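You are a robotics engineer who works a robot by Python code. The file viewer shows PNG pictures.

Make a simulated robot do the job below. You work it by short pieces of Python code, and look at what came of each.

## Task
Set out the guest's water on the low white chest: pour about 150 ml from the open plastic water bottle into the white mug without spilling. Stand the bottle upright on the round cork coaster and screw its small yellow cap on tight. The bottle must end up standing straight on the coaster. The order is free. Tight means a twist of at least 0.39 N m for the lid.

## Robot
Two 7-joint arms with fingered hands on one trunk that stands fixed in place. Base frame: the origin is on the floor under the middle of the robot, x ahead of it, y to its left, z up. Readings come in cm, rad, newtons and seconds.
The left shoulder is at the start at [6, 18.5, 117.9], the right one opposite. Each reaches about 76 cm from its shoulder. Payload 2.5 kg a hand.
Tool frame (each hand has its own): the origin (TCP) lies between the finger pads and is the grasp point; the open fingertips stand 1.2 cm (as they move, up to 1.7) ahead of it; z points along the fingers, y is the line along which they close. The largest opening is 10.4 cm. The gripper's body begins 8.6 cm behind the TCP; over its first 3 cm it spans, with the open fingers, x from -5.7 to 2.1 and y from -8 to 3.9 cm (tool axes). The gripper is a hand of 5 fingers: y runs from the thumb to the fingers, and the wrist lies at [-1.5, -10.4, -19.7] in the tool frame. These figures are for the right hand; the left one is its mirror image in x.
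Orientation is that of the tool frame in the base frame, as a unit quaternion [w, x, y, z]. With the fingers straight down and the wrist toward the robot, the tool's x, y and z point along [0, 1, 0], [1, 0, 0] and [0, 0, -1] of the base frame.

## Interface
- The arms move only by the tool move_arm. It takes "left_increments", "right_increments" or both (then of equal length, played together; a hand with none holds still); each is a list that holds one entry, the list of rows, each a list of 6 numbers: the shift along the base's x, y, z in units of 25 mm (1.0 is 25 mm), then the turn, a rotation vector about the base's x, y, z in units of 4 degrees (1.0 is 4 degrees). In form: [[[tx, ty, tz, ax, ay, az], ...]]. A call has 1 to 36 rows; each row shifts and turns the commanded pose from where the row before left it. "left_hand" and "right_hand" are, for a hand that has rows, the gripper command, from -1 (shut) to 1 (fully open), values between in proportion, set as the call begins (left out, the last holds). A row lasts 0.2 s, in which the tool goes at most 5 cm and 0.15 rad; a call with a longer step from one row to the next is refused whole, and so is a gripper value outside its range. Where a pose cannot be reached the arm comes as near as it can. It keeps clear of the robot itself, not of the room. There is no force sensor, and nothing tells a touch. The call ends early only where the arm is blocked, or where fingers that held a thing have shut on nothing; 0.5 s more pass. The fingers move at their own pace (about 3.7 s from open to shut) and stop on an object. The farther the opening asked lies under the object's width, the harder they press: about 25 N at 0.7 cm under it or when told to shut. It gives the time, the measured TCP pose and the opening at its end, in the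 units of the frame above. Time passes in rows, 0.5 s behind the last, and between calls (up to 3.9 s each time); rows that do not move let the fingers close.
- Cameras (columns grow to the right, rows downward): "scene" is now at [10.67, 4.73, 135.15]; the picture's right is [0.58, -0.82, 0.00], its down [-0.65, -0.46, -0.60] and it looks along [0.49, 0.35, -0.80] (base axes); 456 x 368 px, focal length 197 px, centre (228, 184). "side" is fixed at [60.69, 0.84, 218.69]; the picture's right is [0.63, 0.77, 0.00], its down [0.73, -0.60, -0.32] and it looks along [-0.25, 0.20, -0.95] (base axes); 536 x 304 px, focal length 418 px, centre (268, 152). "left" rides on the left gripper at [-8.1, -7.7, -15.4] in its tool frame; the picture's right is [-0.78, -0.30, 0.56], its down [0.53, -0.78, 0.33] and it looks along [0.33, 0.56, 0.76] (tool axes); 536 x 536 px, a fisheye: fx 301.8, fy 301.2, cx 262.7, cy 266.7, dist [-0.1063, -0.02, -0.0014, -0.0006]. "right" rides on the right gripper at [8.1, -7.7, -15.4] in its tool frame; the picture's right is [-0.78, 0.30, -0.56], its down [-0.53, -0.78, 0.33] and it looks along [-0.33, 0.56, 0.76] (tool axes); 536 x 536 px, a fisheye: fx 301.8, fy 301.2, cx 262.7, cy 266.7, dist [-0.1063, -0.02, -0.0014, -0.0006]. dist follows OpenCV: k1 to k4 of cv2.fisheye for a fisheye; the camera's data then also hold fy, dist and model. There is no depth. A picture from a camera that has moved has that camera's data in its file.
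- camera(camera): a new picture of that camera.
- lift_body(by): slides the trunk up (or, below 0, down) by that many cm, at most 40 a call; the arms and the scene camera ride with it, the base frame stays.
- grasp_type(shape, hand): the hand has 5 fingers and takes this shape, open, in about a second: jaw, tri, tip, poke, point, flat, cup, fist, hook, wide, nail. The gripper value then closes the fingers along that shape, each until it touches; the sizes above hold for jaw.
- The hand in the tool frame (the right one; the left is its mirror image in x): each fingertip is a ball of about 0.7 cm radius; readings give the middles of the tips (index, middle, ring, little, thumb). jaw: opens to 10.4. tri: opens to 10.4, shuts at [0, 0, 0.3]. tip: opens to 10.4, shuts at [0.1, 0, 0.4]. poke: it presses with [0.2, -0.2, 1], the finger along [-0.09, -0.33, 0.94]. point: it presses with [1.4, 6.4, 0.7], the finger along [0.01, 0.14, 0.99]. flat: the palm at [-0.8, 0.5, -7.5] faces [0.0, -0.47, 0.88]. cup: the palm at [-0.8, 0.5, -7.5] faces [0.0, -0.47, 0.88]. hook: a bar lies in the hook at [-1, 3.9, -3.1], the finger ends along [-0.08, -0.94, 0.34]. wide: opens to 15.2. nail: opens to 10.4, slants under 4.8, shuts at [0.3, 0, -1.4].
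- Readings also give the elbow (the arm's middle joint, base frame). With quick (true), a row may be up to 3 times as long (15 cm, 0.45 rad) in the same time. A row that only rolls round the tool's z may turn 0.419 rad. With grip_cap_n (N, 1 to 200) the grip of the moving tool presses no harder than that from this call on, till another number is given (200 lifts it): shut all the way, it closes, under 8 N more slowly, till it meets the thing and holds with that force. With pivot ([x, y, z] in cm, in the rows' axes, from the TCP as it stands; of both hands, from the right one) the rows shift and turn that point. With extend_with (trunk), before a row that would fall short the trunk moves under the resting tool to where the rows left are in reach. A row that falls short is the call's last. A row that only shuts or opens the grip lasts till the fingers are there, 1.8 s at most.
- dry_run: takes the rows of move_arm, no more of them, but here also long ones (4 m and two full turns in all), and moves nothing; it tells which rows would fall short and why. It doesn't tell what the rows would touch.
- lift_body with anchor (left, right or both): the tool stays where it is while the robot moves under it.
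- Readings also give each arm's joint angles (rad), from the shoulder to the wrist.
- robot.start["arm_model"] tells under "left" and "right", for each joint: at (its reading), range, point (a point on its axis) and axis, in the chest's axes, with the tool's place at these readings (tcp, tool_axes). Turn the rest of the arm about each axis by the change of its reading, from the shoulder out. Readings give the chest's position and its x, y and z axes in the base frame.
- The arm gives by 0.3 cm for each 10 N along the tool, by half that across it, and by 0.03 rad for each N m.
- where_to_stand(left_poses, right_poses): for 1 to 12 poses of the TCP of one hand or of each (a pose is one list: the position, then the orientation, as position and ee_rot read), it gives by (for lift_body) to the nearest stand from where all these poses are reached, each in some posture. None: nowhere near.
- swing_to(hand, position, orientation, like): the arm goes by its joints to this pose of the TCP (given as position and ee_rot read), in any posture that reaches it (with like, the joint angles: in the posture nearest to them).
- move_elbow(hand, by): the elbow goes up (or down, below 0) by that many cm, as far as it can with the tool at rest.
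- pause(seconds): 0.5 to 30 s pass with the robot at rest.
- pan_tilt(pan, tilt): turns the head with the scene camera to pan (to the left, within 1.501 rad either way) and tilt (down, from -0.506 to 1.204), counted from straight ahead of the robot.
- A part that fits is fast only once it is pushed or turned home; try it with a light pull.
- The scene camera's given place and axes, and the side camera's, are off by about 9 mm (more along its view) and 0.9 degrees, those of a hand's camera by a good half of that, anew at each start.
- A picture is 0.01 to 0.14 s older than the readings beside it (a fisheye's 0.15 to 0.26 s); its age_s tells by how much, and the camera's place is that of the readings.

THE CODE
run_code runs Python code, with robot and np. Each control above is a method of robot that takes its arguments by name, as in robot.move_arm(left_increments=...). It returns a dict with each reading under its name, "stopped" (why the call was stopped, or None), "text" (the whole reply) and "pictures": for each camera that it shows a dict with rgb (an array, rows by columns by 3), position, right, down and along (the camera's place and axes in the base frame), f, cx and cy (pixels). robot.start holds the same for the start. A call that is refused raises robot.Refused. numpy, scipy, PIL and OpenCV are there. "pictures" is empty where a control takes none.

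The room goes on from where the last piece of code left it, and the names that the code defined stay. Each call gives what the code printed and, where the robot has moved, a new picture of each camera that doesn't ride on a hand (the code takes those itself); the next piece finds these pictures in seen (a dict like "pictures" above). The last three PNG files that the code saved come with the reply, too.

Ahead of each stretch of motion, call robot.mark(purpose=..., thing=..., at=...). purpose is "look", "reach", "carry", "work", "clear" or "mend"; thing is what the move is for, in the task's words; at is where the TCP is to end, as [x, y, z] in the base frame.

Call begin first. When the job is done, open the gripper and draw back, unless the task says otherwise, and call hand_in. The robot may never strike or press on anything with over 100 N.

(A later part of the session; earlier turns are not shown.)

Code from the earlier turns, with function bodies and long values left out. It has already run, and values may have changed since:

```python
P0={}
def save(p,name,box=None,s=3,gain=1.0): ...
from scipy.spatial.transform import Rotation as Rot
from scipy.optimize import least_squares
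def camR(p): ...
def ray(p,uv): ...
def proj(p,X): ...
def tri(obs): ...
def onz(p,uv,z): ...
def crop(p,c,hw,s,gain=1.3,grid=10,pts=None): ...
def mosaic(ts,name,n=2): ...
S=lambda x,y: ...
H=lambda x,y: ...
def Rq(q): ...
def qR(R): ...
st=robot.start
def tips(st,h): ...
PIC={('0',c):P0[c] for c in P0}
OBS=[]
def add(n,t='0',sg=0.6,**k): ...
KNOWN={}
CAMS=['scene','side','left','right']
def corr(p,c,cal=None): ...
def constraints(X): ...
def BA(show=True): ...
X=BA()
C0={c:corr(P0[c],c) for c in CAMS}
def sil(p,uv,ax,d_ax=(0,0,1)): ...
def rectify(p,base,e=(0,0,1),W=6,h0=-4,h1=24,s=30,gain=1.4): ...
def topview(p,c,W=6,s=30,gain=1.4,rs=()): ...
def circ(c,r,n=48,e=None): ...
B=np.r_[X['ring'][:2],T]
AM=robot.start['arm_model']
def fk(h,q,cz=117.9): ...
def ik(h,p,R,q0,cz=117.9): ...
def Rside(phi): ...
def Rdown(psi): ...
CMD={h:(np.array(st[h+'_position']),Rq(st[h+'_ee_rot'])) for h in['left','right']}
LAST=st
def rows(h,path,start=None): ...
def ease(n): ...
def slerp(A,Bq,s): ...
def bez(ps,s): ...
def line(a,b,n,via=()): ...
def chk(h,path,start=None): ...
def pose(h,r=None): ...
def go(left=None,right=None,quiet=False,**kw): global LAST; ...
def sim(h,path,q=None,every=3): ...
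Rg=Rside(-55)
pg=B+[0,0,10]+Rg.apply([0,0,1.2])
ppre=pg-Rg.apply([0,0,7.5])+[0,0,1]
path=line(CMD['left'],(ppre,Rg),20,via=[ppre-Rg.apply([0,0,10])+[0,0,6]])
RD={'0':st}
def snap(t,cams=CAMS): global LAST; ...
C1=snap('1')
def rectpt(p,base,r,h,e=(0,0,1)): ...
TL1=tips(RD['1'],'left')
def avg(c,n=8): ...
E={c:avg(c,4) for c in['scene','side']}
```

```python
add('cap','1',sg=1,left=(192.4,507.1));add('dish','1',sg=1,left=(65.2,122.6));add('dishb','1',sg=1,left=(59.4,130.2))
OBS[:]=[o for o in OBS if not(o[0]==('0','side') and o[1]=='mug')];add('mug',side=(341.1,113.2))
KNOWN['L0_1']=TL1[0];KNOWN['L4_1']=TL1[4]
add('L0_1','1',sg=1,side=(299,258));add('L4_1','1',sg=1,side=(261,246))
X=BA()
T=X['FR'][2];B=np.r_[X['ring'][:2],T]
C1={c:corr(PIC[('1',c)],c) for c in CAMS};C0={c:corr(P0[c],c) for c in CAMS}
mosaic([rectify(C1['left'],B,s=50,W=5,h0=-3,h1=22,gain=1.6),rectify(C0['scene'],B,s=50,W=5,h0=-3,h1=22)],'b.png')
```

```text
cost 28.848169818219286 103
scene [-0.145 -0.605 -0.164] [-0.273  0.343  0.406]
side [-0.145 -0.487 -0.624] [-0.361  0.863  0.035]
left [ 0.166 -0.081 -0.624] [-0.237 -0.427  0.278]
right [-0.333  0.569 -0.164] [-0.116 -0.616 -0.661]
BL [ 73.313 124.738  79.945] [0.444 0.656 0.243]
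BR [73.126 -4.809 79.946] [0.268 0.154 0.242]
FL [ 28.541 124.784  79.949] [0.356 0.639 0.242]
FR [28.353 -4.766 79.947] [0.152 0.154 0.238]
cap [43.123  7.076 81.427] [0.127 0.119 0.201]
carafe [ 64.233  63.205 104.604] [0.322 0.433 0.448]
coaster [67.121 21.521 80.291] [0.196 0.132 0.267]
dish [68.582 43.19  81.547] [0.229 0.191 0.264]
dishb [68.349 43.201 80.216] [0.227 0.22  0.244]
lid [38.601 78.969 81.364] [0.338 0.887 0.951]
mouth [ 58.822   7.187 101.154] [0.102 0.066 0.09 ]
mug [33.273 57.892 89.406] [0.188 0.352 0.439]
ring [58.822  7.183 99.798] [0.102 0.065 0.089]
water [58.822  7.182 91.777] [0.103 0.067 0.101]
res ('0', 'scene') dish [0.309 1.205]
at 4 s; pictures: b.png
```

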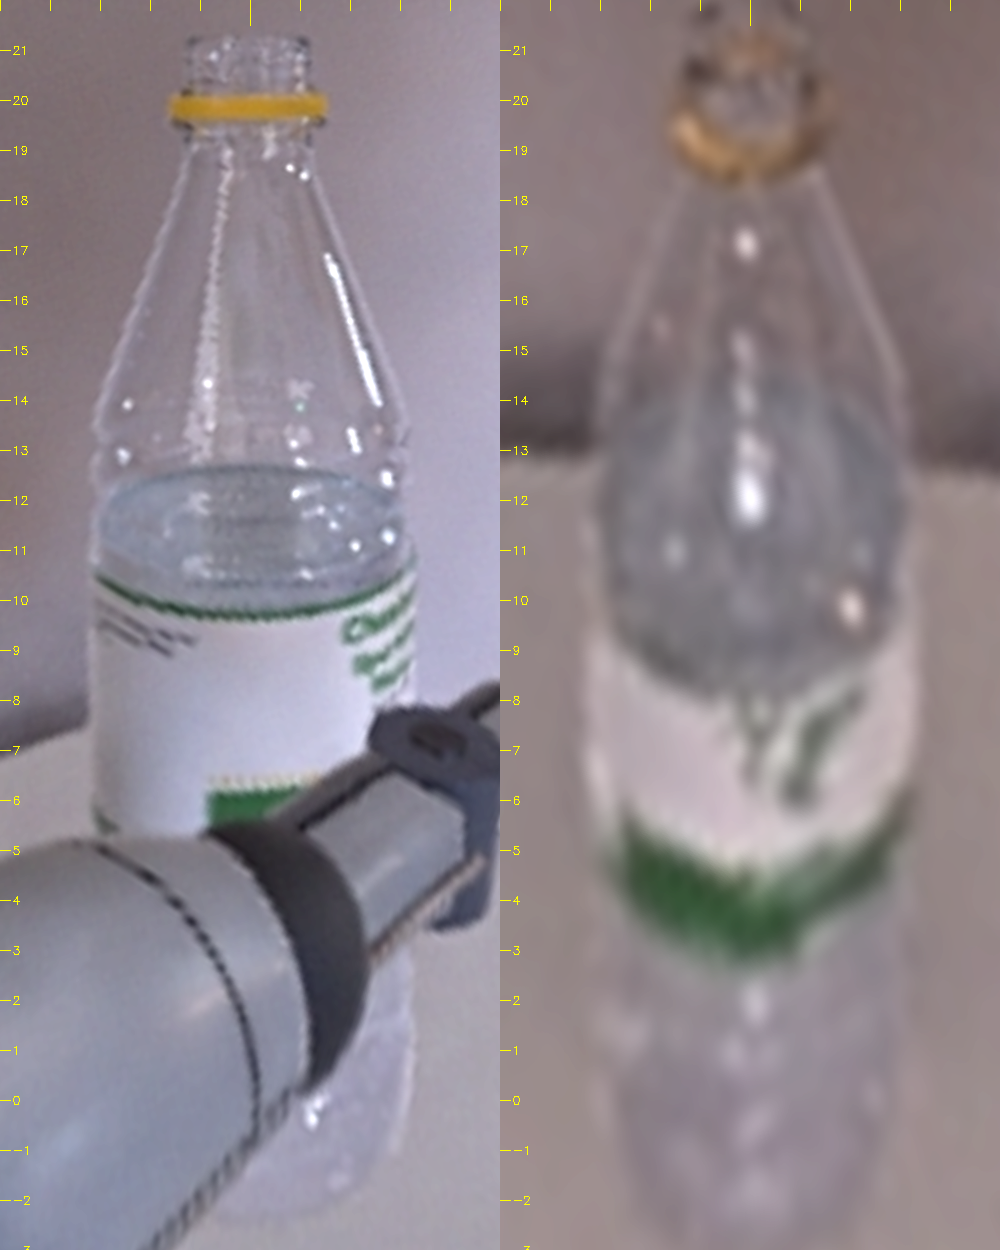

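```python
gv=lambda w:-1+2*w/10.4
pg=B+[0,0,10]+Rg.apply([0,0,1.1])+[0.1,-0.05,0]
go(left=line(CMD['left'],(pg,Rg),7),left_hand=gv(9))
go(left=[CMD['left']],left_hand=-1,grip_cap_n=22)
print(LAST['left_fingertips'])
C2=snap('2')
save(C2['left'],'a.png',None,2,1.3)
mosaic([rectify(C2['left'],B,s=40),rectify(C2['scene'],B,s=40)],'b.png')
mosaic([crop(C2['side'],(280,262),30,8,1.6),crop(C2['right'],(95,275),60,4,1.6)],'c.png')
```

```text
6.1 left [59.38  6.3  90.03] err [-0.173  0.068  0.083] [ 0.078  0.325 -0.159] open 9.07 q [0.264, 0.211, -0.372, 1.312, -0.009, 0.075, 1.866] elbow [14.65, 23.46, 92.62] chest [-0.03, 0.03, 117.8]
8.6 left [59.37  6.29 90.03] err [-0.183  0.058  0.083] [ 0.368  0.356 -0.087] open 4.78 q [0.262, 0.211, -0.372, 1.312, -0.009, 0.075, 1.864] elbow [14.65, 23.46, 92.62] chest [-0.03, 0.03, 117.8]
[[-0.67, 3.01, 0.42], [1.15, 2.97, 0.41], [2.76, 3.37, 0.01], [4.11, 3.92, -1.05], [-0.09, -3.41, 0.32]]
at 9 s; pictures: scene, side, a.png, b.png, c.png
```

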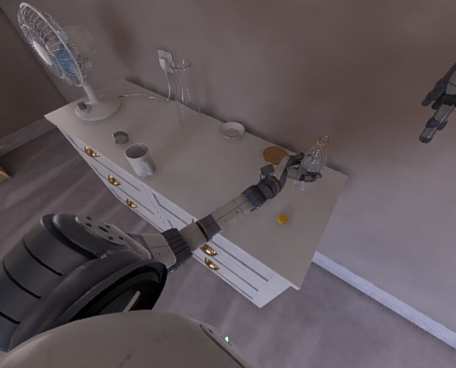

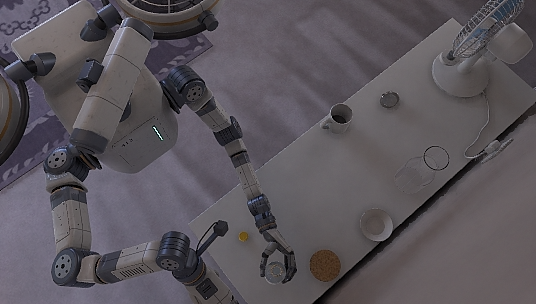

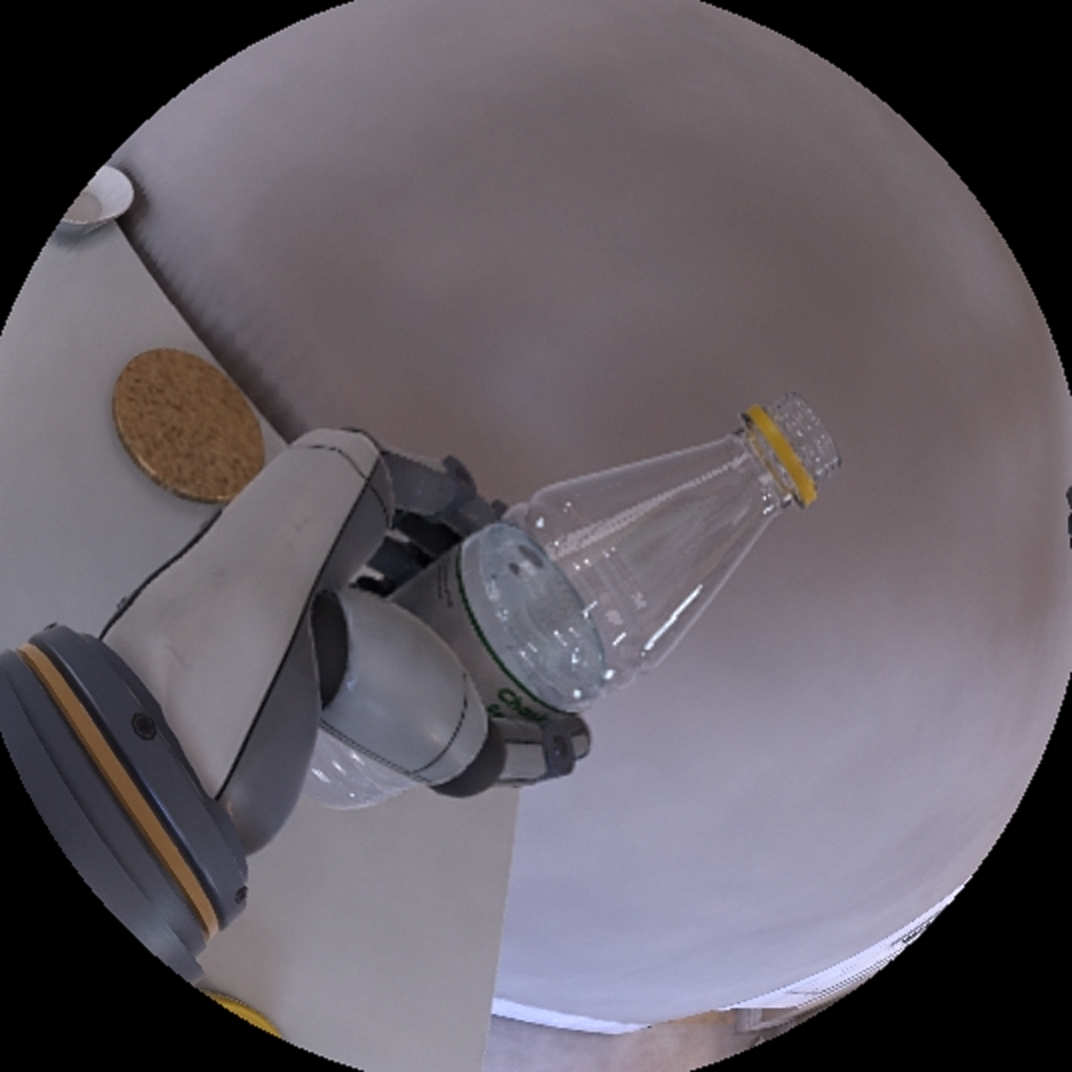

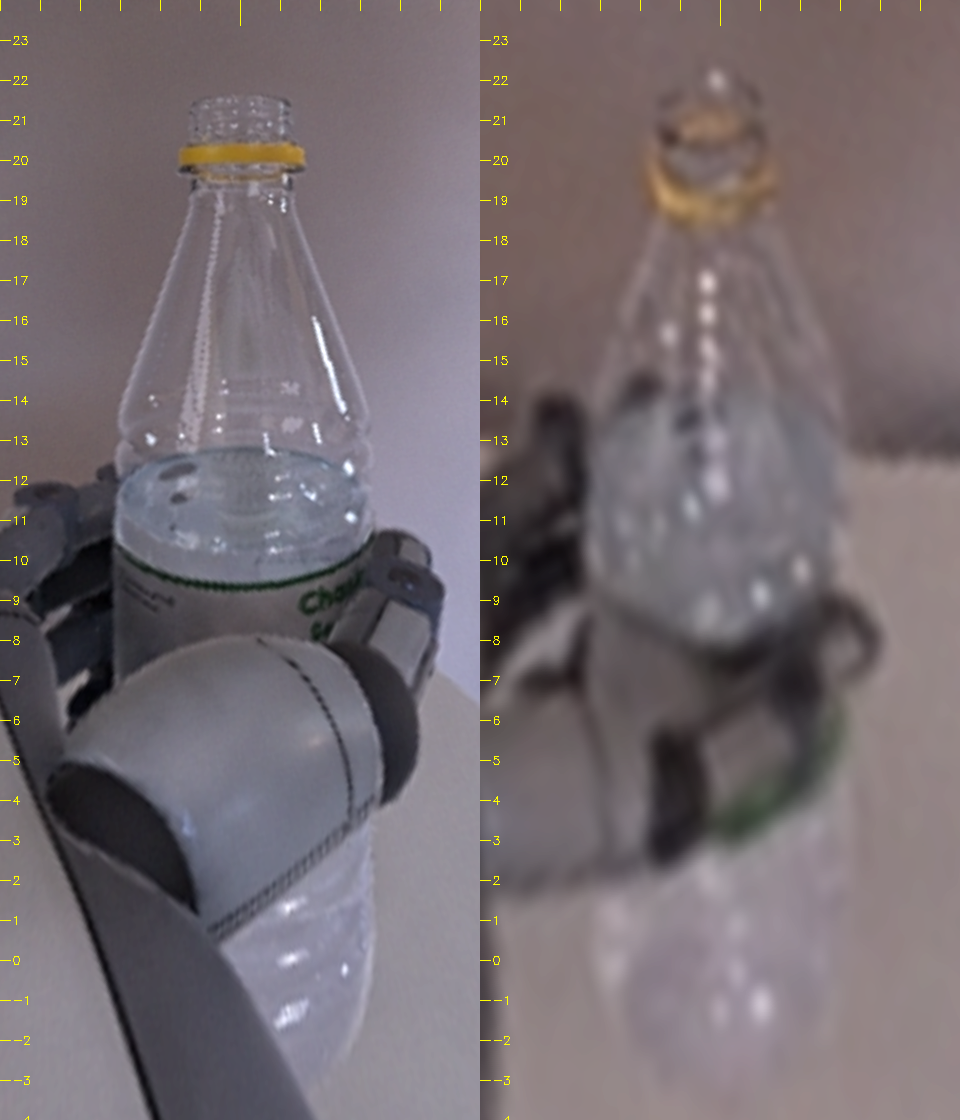

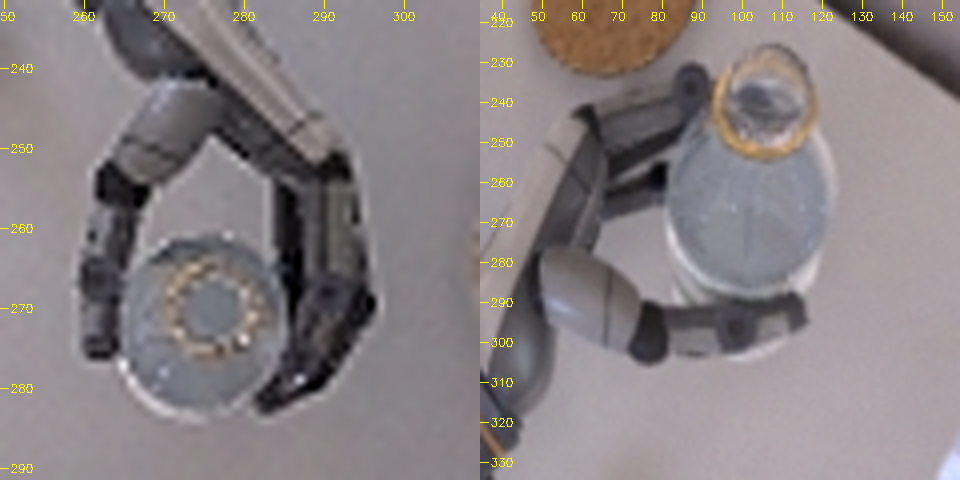

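```python
mosaic([topview(C2['right'],X['ring'],3,60,rs=[1.55]),topview(C2['side'],X['ring'],3,60,rs=[1.55]),topview(C2['right'],X['water'],4,45,rs=[3.05]),topview(C2['side'],X['water'],4,45,rs=[3.05]),
topview(C0['right'],X['ring'],3,60,rs=[1.55]),topview(C0['side'],X['ring'],3,60,rs=[1.55]),topview(C0['right'],X['water'],4,45,rs=[3.05]),topview(C2['left'],X['coaster'],rs=[5])],'a.png',4)
# bottle interior model
def prof(h,rb=3.05,rn=1.08): return np.interp(h,[0.2,0.9,13.6,19.0,21.2],[rb-.4,rb,rb,rn,rn])
def vol_tilt(th,head=0,rb=3.05,rn=1.08):
    h=np.linspace(.2,21.2,800);r=prof(h,rb,rn);t=np.radians(th)
    u=((21.2-h)*np.cos(t)-rn*np.sin(t)+head)/np.sin(t);u=np.clip(u/r,-1,1)
    return np.trapezoid(r*r*(np.arccos(-u)+u*np.sqrt(1-u*u)),h) if hasattr(np,'trapezoid') else np.trapz(r*r*(np.arccos(-u)+u*np.sqrt(1-u*u)),h)
def vol_up(l,rb=3.05):
    h=np.linspace(.2,l,500);return (np.pi*prof(h,rb)**2).mean()*(l-.2)
print('V0',vol_up(11.83),[(t,round(vol_tilt(t))) for t in range(70,92,2)])
def Rpour(th,al,be):
    a=np.radians(al);return Rot.from_rotvec(np.radians(th)*np.array([-np.sin(a),np.cos(a),0]))*Rside(al+be)
mt=np.array([-11.1,0.1,-1.55]);M=X['mug'].copy()
for al,be in[(-10,12),(-30,12),(-45,12)]:
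    hd=np.array([np.cos(np.radians(al)),np.sin(np.radians(al)),0])
    R1=Rpour(62,al,be);p1=M-2.0*hd+[0,0,7]-R1.apply(mt)
    R2=Rpour(88,al,be);p2=M-1.3*hd+[0,0,3.3]-R2.apply(mt)
    pa=line(CMD['left'],(p1,R1),30,via=[pg+[0,0,14],p1+[6,-25,6]])+[(p2,R2)]
    print(al,be,np.round(p2+R2.apply([-8.1,-7.7,-15.4]),1));chk('left',pa[:-1]);sim('left',pa,every=5)
```

```text
V0 337.239021400941 [(70, 440), (72, 430), (74, 416), (76, 398), (78, 373), (80, 340), (82, 299), (84, 256), (86, 212), (88, 167), (90, 125)]
-10 12 [ 26.8  48.4 104.5]
left 30 max step cm 4.236234288898306 rad 0.07166777821994885
0 [59.6  6.2 90.1] [ 0.27  0.2  -0.36  1.3  -0.01  0.08  1.85] 0.0 elb [15. 23. 93.] wr [40. 16. 89.]
5 [58.6  7.1 93.6] [ 0.19  0.18 -0.29  1.62 -0.05 -0.3   1.8 ] 0.0 elb [13. 23. 92.] wr [38. 15. 95.]
10 [52.5 13.3 97.3] [ 0.03  0.24 -0.19  2.13 -0.12 -0.88  1.76] 0.0 elb [ 9. 24. 92.] wr [ 31.  17. 103.]
15 [40.7 26.9 97. ] [-0.37  0.44  0.23  2.51  0.06 -1.17  1.69] 0.83 elb [-1. 30. 94.] wr [ 21.  25. 107.]
16 [38.1 30.3 96.5] [-0.49  0.45  0.39  2.51  0.16 -1.12  1.65] 1.54 elb [-4. 31. 96.] wr [ 20.  28. 107.]
17 [35.6 33.6 95.9] [-0.61  0.44  0.56  2.51  0.26 -1.08  1.59] 1.59 elb [-6. 31. 97.] wr [ 18.  31. 107.]
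18 [33.3 37.  95.2] [-0.72  0.41  0.7   2.51  0.33 -1.05  1.53] 1.03 elb [-9. 30. 99.] wr [ 16.  32. 107.]
20 [29.2 43.6 93.8] [-0.83  0.36  0.89  2.45  0.43 -1.01  1.41] 0.0 elb [-11.  30. 100.] wr [ 13.  36. 107.]
25 [23.4 56.4 90.7] [-0.8   0.4   1.06  2.11  0.49 -0.93  1.16] 0.0 elb [-11.  31. 100.] wr [ 11.  45. 105.]
30 [21.2 60.3 90.8] [-0.74  0.67  0.98  2.02  0.28 -1.36  1.05] 0.0 elb [ -7.  36. 102.] wr [ 17.  47. 108.]
-30 12 [ 23.9  51.1 104.5]
left 30 max step cm 4.382722275952304 rad 0.06208089539767916
0 [59.6  6.2 90.1] [ 0.27  0.2  -0.37  1.3  -0.01  0.08  1.85] 0.0 elb [15. 23. 93.] wr [40. 16. 89.]
5 [58.6  7.2 93.6] [ 0.21  0.23 -0.33  1.6  -0.02 -0.26  1.81] 0.0 elb [13. 24. 92.] wr [38. 16. 94.]
10 [52.8 14.1 97.3] [ 0.05  0.42 -0.21  2.09  0.03 -0.76  1.78] 0.0 elb [ 9. 29. 93.] wr [ 32.  20. 102.]
15 [41.5 29.  97. ] [-0.56  0.7   0.42  2.42  0.36 -0.86  1.68] 0.0 elb [ -3.  37. 100.] wr [ 21.  31. 107.]
20 [30.5 46.8 93.8] [-1.06  0.59  1.02  2.17  0.93 -0.62  1.08] 0.0 elb [-12.  35. 106.] wr [ 12.  44. 107.]
25 [24.8 59.9 90.7] [-0.94  0.62  1.12  1.74  1.17 -0.66  0.55] 0.0 elb [-10.  36. 105.] wr [  9.  53. 105.]
30 [22.7 64.3 90.8] [-0.8   0.72  1.1   1.77  0.64 -1.    0.58] 0.01 elb [ -7.  38. 104.] wr [ 14.  53. 108.]
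-45 12 [ 22.5  53.8 104.5]
left 30 max step cm 4.447767094330682 rad 0.05700472787664574
0 [59.6  6.2 90.1] [ 0.27  0.2  -0.37  1.3  -0.01  0.08  1.85] 0.0 elb [15. 23. 93.] wr [40. 16. 89.]
5 [58.7  7.3 93.6] [ 0.23  0.27 -0.36  1.58  0.01 -0.23  1.82] 0.0 elb [14. 25. 93.] wr [38. 17. 94.]
10 [53.2 14.6 97.3] [ 0.08  0.56 -0.25  2.04  0.13 -0.65  1.8 ] 0.0 elb [10. 32. 95.] wr [ 33.  22. 102.]
15 [42.5 30.3 97. ] [-0.7   0.92  0.51  2.28  0.55 -0.58  1.64] 0.0 elb [ -3.  40. 105.] wr [ 23.  35. 106.]
20 [32.1 48.8 93.8] [-1.07  0.74  1.04  1.92  1.5  -0.55  0.48] 0.0 elb [-10.  38. 108.] wr [ 13.  49. 106.]
25 [26.6 62.2 90.7] [-0.78  0.77  1.13  1.39  1.61 -0.82 -0.07] 0.0 elb [ -6.  39. 104.] wr [  9.  60. 105.]
30 [24.7 66.8 90.8] [-0.73  0.82  1.13  1.5   1.   -0.89  0.06] 0.01 elb [ -5.  39. 104.] wr [ 13.  58. 108.]
at 9 s; pictures: a.png
```

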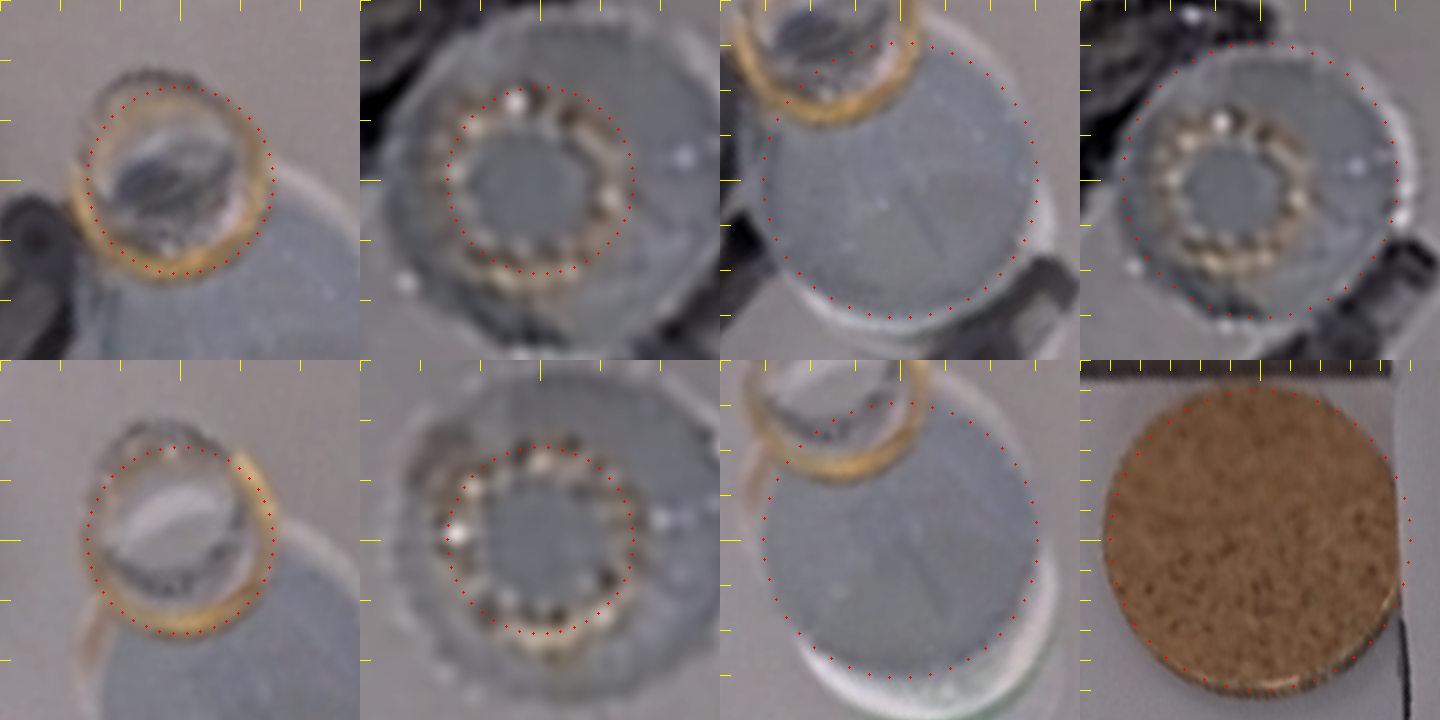

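```python
al,be=-30,12
hd=np.array([np.cos(np.radians(al)),np.sin(np.radians(al)),0])
p,R=pose('left');mt=R.inv().apply(X['mouth']+[-.18,.22,0.05]-p);print(mt)
R1=Rpour(62,al,be);p1=M-2.0*hd+[0,0,8]-R1.apply(mt)
sm=lambda t:(lambda u:u*u*(3-2*u))(np.clip(t,0,1))
pa=[]
for s in ease(30):
    pa.append((bez([pg,pg+[-1,2,16],np.array([38,42,108]),p1],s),slerp(Rg,R1,np.clip((s-.06)/.94,0,1)**1.5)))
def clear_mug(p,R,mt=mt,ax=np.array([-1.,0,0])):
    hs=np.linspace(0,21.2,40);pts=np.vstack([circ(mt+(h-21.2)*ax,np.interp(h,[0,13.6,19,19.4,20.2,20.3],[3.2,3.2,1.25,1.6,1.6,1.25]),24,ax) for h in hs])
    hand=np.array([[x,y,z] for x in np.linspace(-2.4,5.8,5) for y in np.linspace(-5,6,6) for z in(-8,-4,1.2)])
    W=p+R.apply(np.vstack([pts,hand]))
    d=np.hypot(np.maximum(np.linalg.norm(W[:,:2]-M[:2],axis=1)-4,0),np.maximum(W[:,2]-M[2],0))
    d2=np.hypot(np.maximum(np.linalg.norm(W[:,:2]-M[:2]-[-1,-5.5],axis=1)-2,0),np.maximum(W[:,2]-M[2]+.5,0))
    return round(min(d.min(),d2.min()),1),round(W[:,2].min()-T,1)
print([tuple(map(float,clear_mug(*a))) for a in pa]);chk('left',pa);sim('left',pa,every=4)
print(robot.dry_run(left_increments=[rows('left',pa)])['text'])
```

```text
[-11.162   0.026  -1.431]
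[(43.4, 0.1), (43.4, 0.6), (43.2, 1.3), (42.9, 2.2), (42.4, 3.3), (41.5, 4.5), (40.4, 5.7), (38.9, 7.0), (37.0, 8.2), (34.7, 9.4), (32.1, 10.4), (29.2, 11.3), (26.1, 12.0), (22.9, 12.5), (19.7, 12.9), (15.9, 13.0), (12.0, 12.9), (8.5, 12.6), (5.5, 12.2), (3.0, 11.5), (2.1, 10.8), (2.1, 10.0), (2.9, 9.1), (3.4, 8.2), (3.6, 7.3), (3.6, 6.4), (3.4, 5.7), (3.3, 5.2), (3.4, 4.8), (3.5, 4.7)]
left 30 max step cm 4.252602598123387 rad 0.07563720525318691
0 [59.5  6.3 90.1] [ 0.27  0.2  -0.37  1.3  -0.    0.09  1.86] 0.0 elb [15. 23. 93.] wr [40. 16. 89.]
4 [59.   7.2 93.3] [ 0.25  0.27 -0.37  1.46  0.04 -0.04  1.86] 0.0 elb [14. 25. 93.] wr [39. 17. 92.]
8 [56.4 11.5 98.3] [ 0.17  0.45 -0.31  1.81  0.13 -0.32  1.89] 0.0 elb [12. 30. 94.] wr [36. 21. 98.]
12 [ 50.6  21.1 102.1] [-0.09  0.81 -0.02  2.16  0.34 -0.57  1.94] 0.0 elb [ 6. 38. 99.] wr [ 30.  29. 105.]
16 [ 42.2  34.6 102.6] [-0.81  0.92  0.8   2.25  0.88 -0.58  1.56] 0.0 elb [ -4.  41. 106.] wr [ 22.  38. 110.]
20 [33.6 48.4 99.4] [-0.94  0.71  1.15  2.05  1.27 -0.75  0.9 ] 0.0 elb [ -9.  37. 106.] wr [ 14.  47. 111.]
24 [27.  58.7 94.4] [-0.85  0.64  1.2   1.78  1.23 -0.82  0.55] 0.0 elb [ -9.  36. 104.] wr [ 10.  53. 108.]
28 [23.9 63.5 91.1] [-0.74  0.62  1.2   1.62  1.13 -0.82  0.37] 0.0 elb [ -8.  36. 102.] wr [  9.  56. 105.]
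29 [23.7 63.7 90.9] [-0.72  0.62  1.2   1.61  1.12 -0.83  0.36] 0.0 elb [ -7.  36. 102.] wr [  8.  56. 105.]
every row is in reach
left fingertips at the last pose, as now bent (base frame): [[25.5, 66.2, 91.5], [24.2, 66.9, 90.7], [22.8, 67.9, 90.3], [21.5, 69.1, 90.8], [22.5, 60.6, 90.2]]
at 9 s; pictures: scene, side
```

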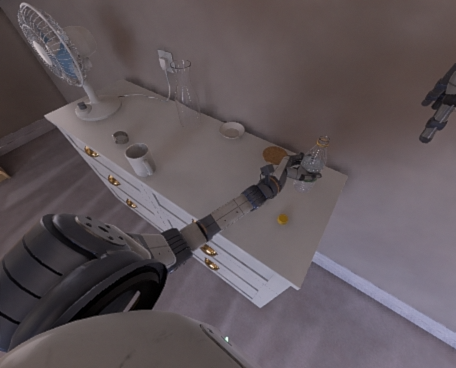

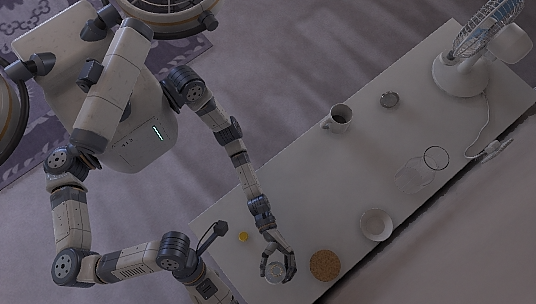

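```python
robot.mark(purpose='carry',thing='plastic water bottle',at=p1.tolist())
pl=pg+[-1,1.5,6]
go(left=line(CMD['left'],(pl,Rg),7))
C3=snap('3')
def ringpx(p,near=(390,227),hw=50):
    im=p['rgb'].astype(float);w=np.clip(((im[...,0]+im[...,1])/2-im[...,2])/(im.sum(2)/3+10)-0.25,0,.4)
    yy,xx=np.mgrid[:im.shape[0],:im.shape[1]];w=w*((xx-near[0])**2+(yy-near[1])**2<hw**2)
    return np.array([(w*xx).sum()/w.sum(),(w*yy).sum()/w.sum(),w.sum()/.4])
print(ringpx(C2['left']),ringpx(C3['left']),LAST['left_fingertips'])
at=np.array([-1.,0,0])
def bview(p,r=None,s=40,**k):
    q,R=pose('left',r);e=R.apply(at);return rectify(p,q+R.apply(mt)-21.2*e,e,s=s,**k)
mosaic([bview(C2['left'],RD['2']),bview(C3['left']),bview(C3['scene'])],'b.png',3)
```

```text
10.5 left [58.41  7.78 96.  ] err [-0.143  0.048  0.053] [-0.072  0.037 -0.159] open 4.62 q [0.237, 0.323, -0.37, 1.59, 0.059, -0.133, 1.897] elbow [13.91, 26.41, 93.14] chest [0.0, 0.03, 117.8]
[391.302 225.814 364.77 ] [388.399 227.096 391.582] [[-0.49, 2.93, 0.37], [1.09, 2.89, 0.44], [2.86, 3.14, -0.01], [4.16, 3.89, -1.07], [0.11, -3.37, 0.3]]
at 11 s; pictures: scene, side, b.png
```

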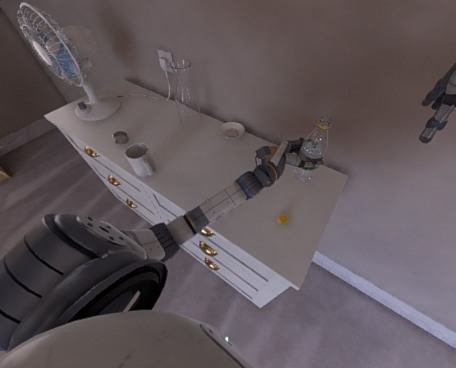

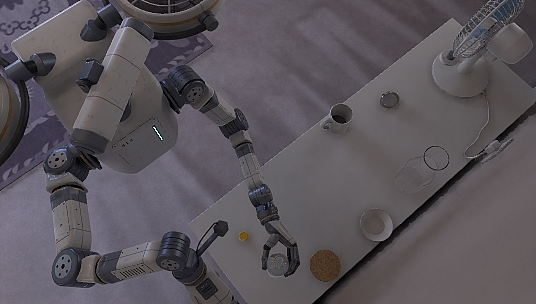

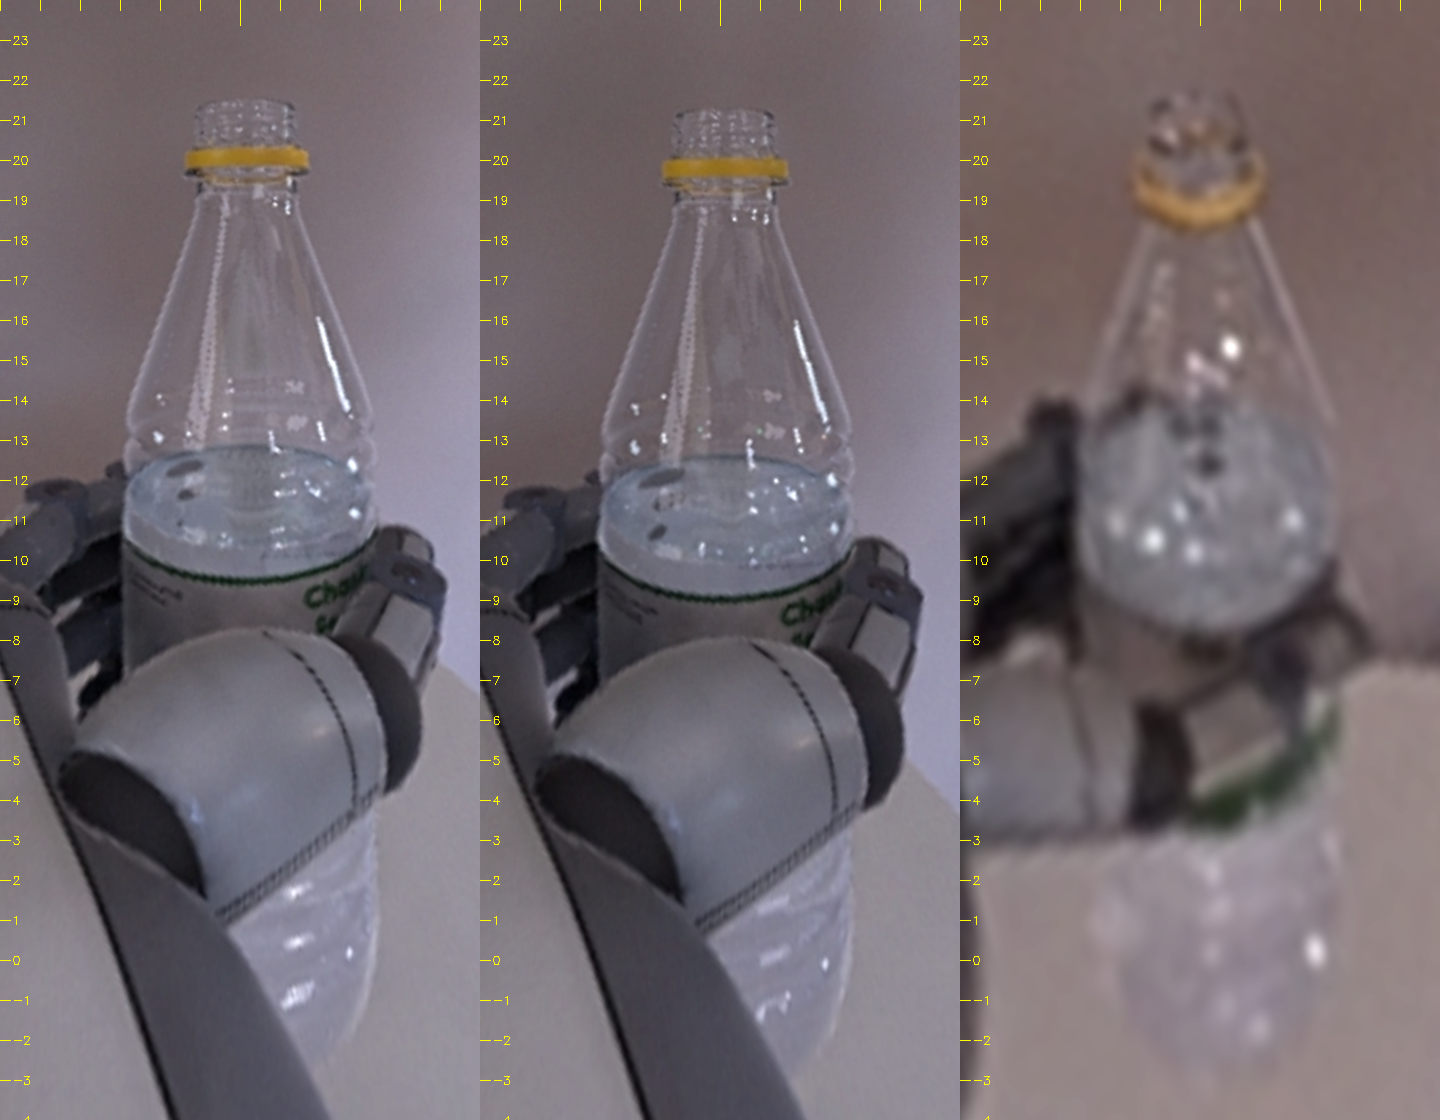

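```python
def bpt(h,r=None):
    q,R=pose('left',r);return q+R.apply(mt+(h-21.2)*at)
mt=np.array([-10.95,0.0,-1.43])
mosaic([topview(C3['right'],bpt(19.85),3,60,rs=[1.55]),topview(C3['side'],bpt(19.85),3,60,rs=[1.55]),topview(C3['right'],bpt(11.83),4,45,rs=[3.05]),topview(C3['side'],bpt(11.83),4,45,rs=[3.05]),topview(C3['scene'],bpt(19.85),3,60,rs=[1.55]),topview(C3['left'],bpt(11.83),4,45,rs=[3.05]),topview(C3['left'],bpt(10.9),4,45,rs=[3.2]),topview(C1['left'],B+[0,0,10.9],4,45,rs=[3.2])],'a.png',4)
```

```text
at 11 s; pictures: a.png
```

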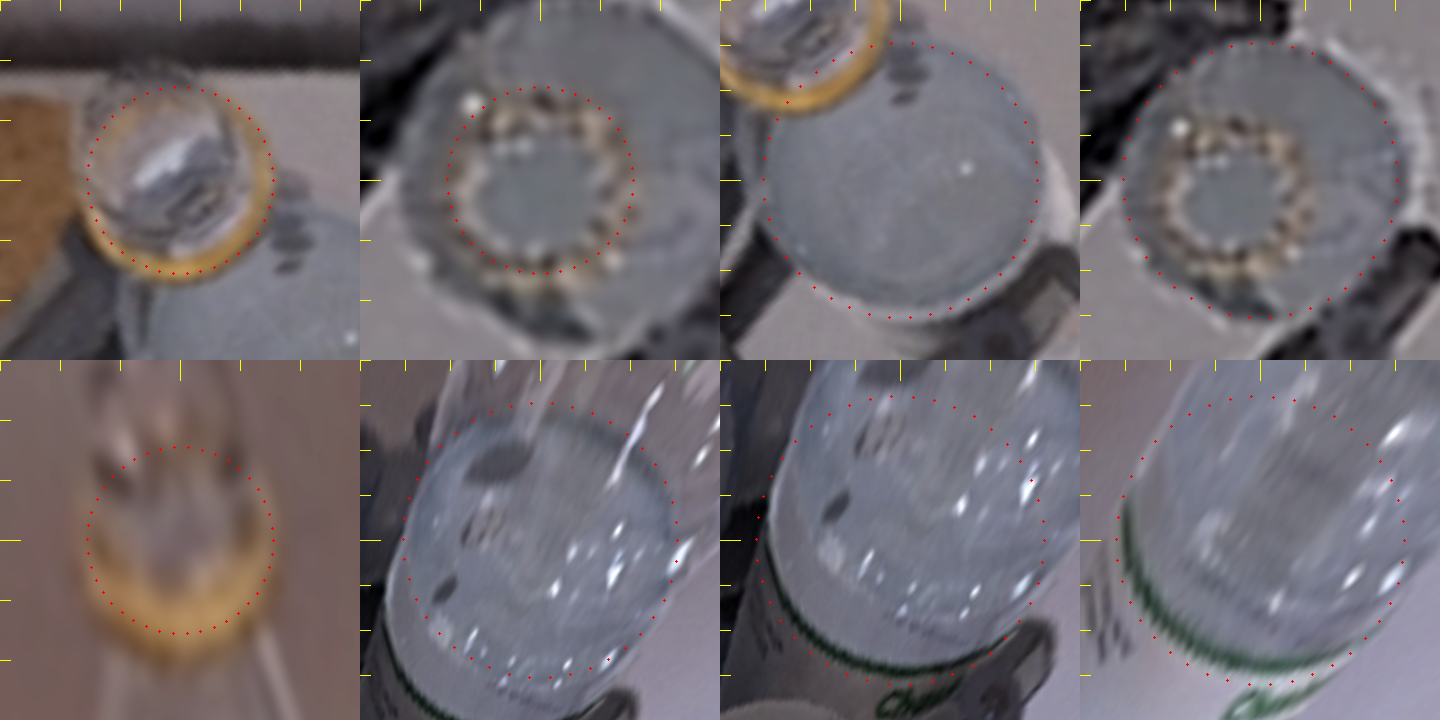

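```python
mt=np.array([-10.95,-0.1,-1.58]);at=np.array([-1,-.02,-.037]);at/=np.linalg.norm(at)
def Rb(R): return R*Rot.align_vectors([[-1,0,0]],[at])[0]
R1=Rb(Rpour(62,al,be));p1=M-2.0*hd+[0,0,8.5]-R1.apply(mt)
pa=[(bez([pl,pl+[-5,10,12],np.array([35,47,111]),p1],s),slerp(Rg,R1,s**1.4)) for s in ease(30)]
cl=[tuple(map(float,clear_mug(*a,mt,at))) for a in pa];print(cl);chk('left',pa)
d=robot.dry_run(left_increments=[rows('left',pa)])['text'];print(d)
assert min(c[0] for c in cl)>3.2 and 'every row is in reach' in d
robot.mark(purpose='carry',thing='plastic water bottle',at=p1.tolist())
go(left=pa)
C4=snap('4');print(ringpx(C4['left']),LAST['left_fingertips'])
save(C4['left'],'a.png',None,2,1.3)
mosaic([bview(C3['left'],RD['3']),bview(C4['left']),bview(C4['scene']),bview(C4['side'])],'b.png',4)
mosaic([topview(C4[c],M,6,45,rs=[3.55]) for c in CAMS[:3]],'c.png',3)
```

```text
[(41.6, 5.8), (41.2, 6.1), (40.7, 6.6), (39.9, 7.4), (38.8, 8.3), (37.5, 9.2), (35.8, 10.2), (33.9, 11.1), (31.8, 12.0), (29.4, 12.9), (26.9, 13.7), (24.3, 14.4), (21.7, 14.9), (18.6, 15.2), (15.3, 15.4), (12.3, 15.4), (9.7, 15.2), (7.3, 14.8), (5.4, 14.2), (4.5, 13.4), (3.7, 12.5), (4.1, 11.5), (4.8, 10.4), (5.0, 9.3), (4.9, 8.3), (4.6, 7.3), (4.2, 6.4), (3.9, 5.8), (3.8, 5.3), (3.8, 5.2)]
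left 30 max step cm 3.8174470814945813 rad 0.07211501027724623
every row is in reach
left fingertips at the last pose, as now bent (base frame): [[25.3, 66.0, 92.2], [24.1, 66.6, 91.5], [22.6, 67.7, 91.1], [21.3, 68.9, 91.6], [22.3, 60.5, 90.9]]
16.9 left [23.67 63.68 91.87] err [-0.     0.097  0.164] [ 0.065 -0.076  0.033] open 4.53 q [-0.78, 0.637, 1.206, 1.658, 1.059, -0.84, 0.468] elbow [-8.15, 35.83, 102.77] chest [0.01, 0.01, 117.94]
[376.637 217.835 414.694] [[-0.57, 2.69, 0.33], [1.09, 2.89, 0.44], [2.73, 3.29, 0.0], [4.26, 4.01, -1.26], [-0.01, -3.35, 0.26]]
at 17 s; pictures: scene, side, a.png, b.png, c.png
```

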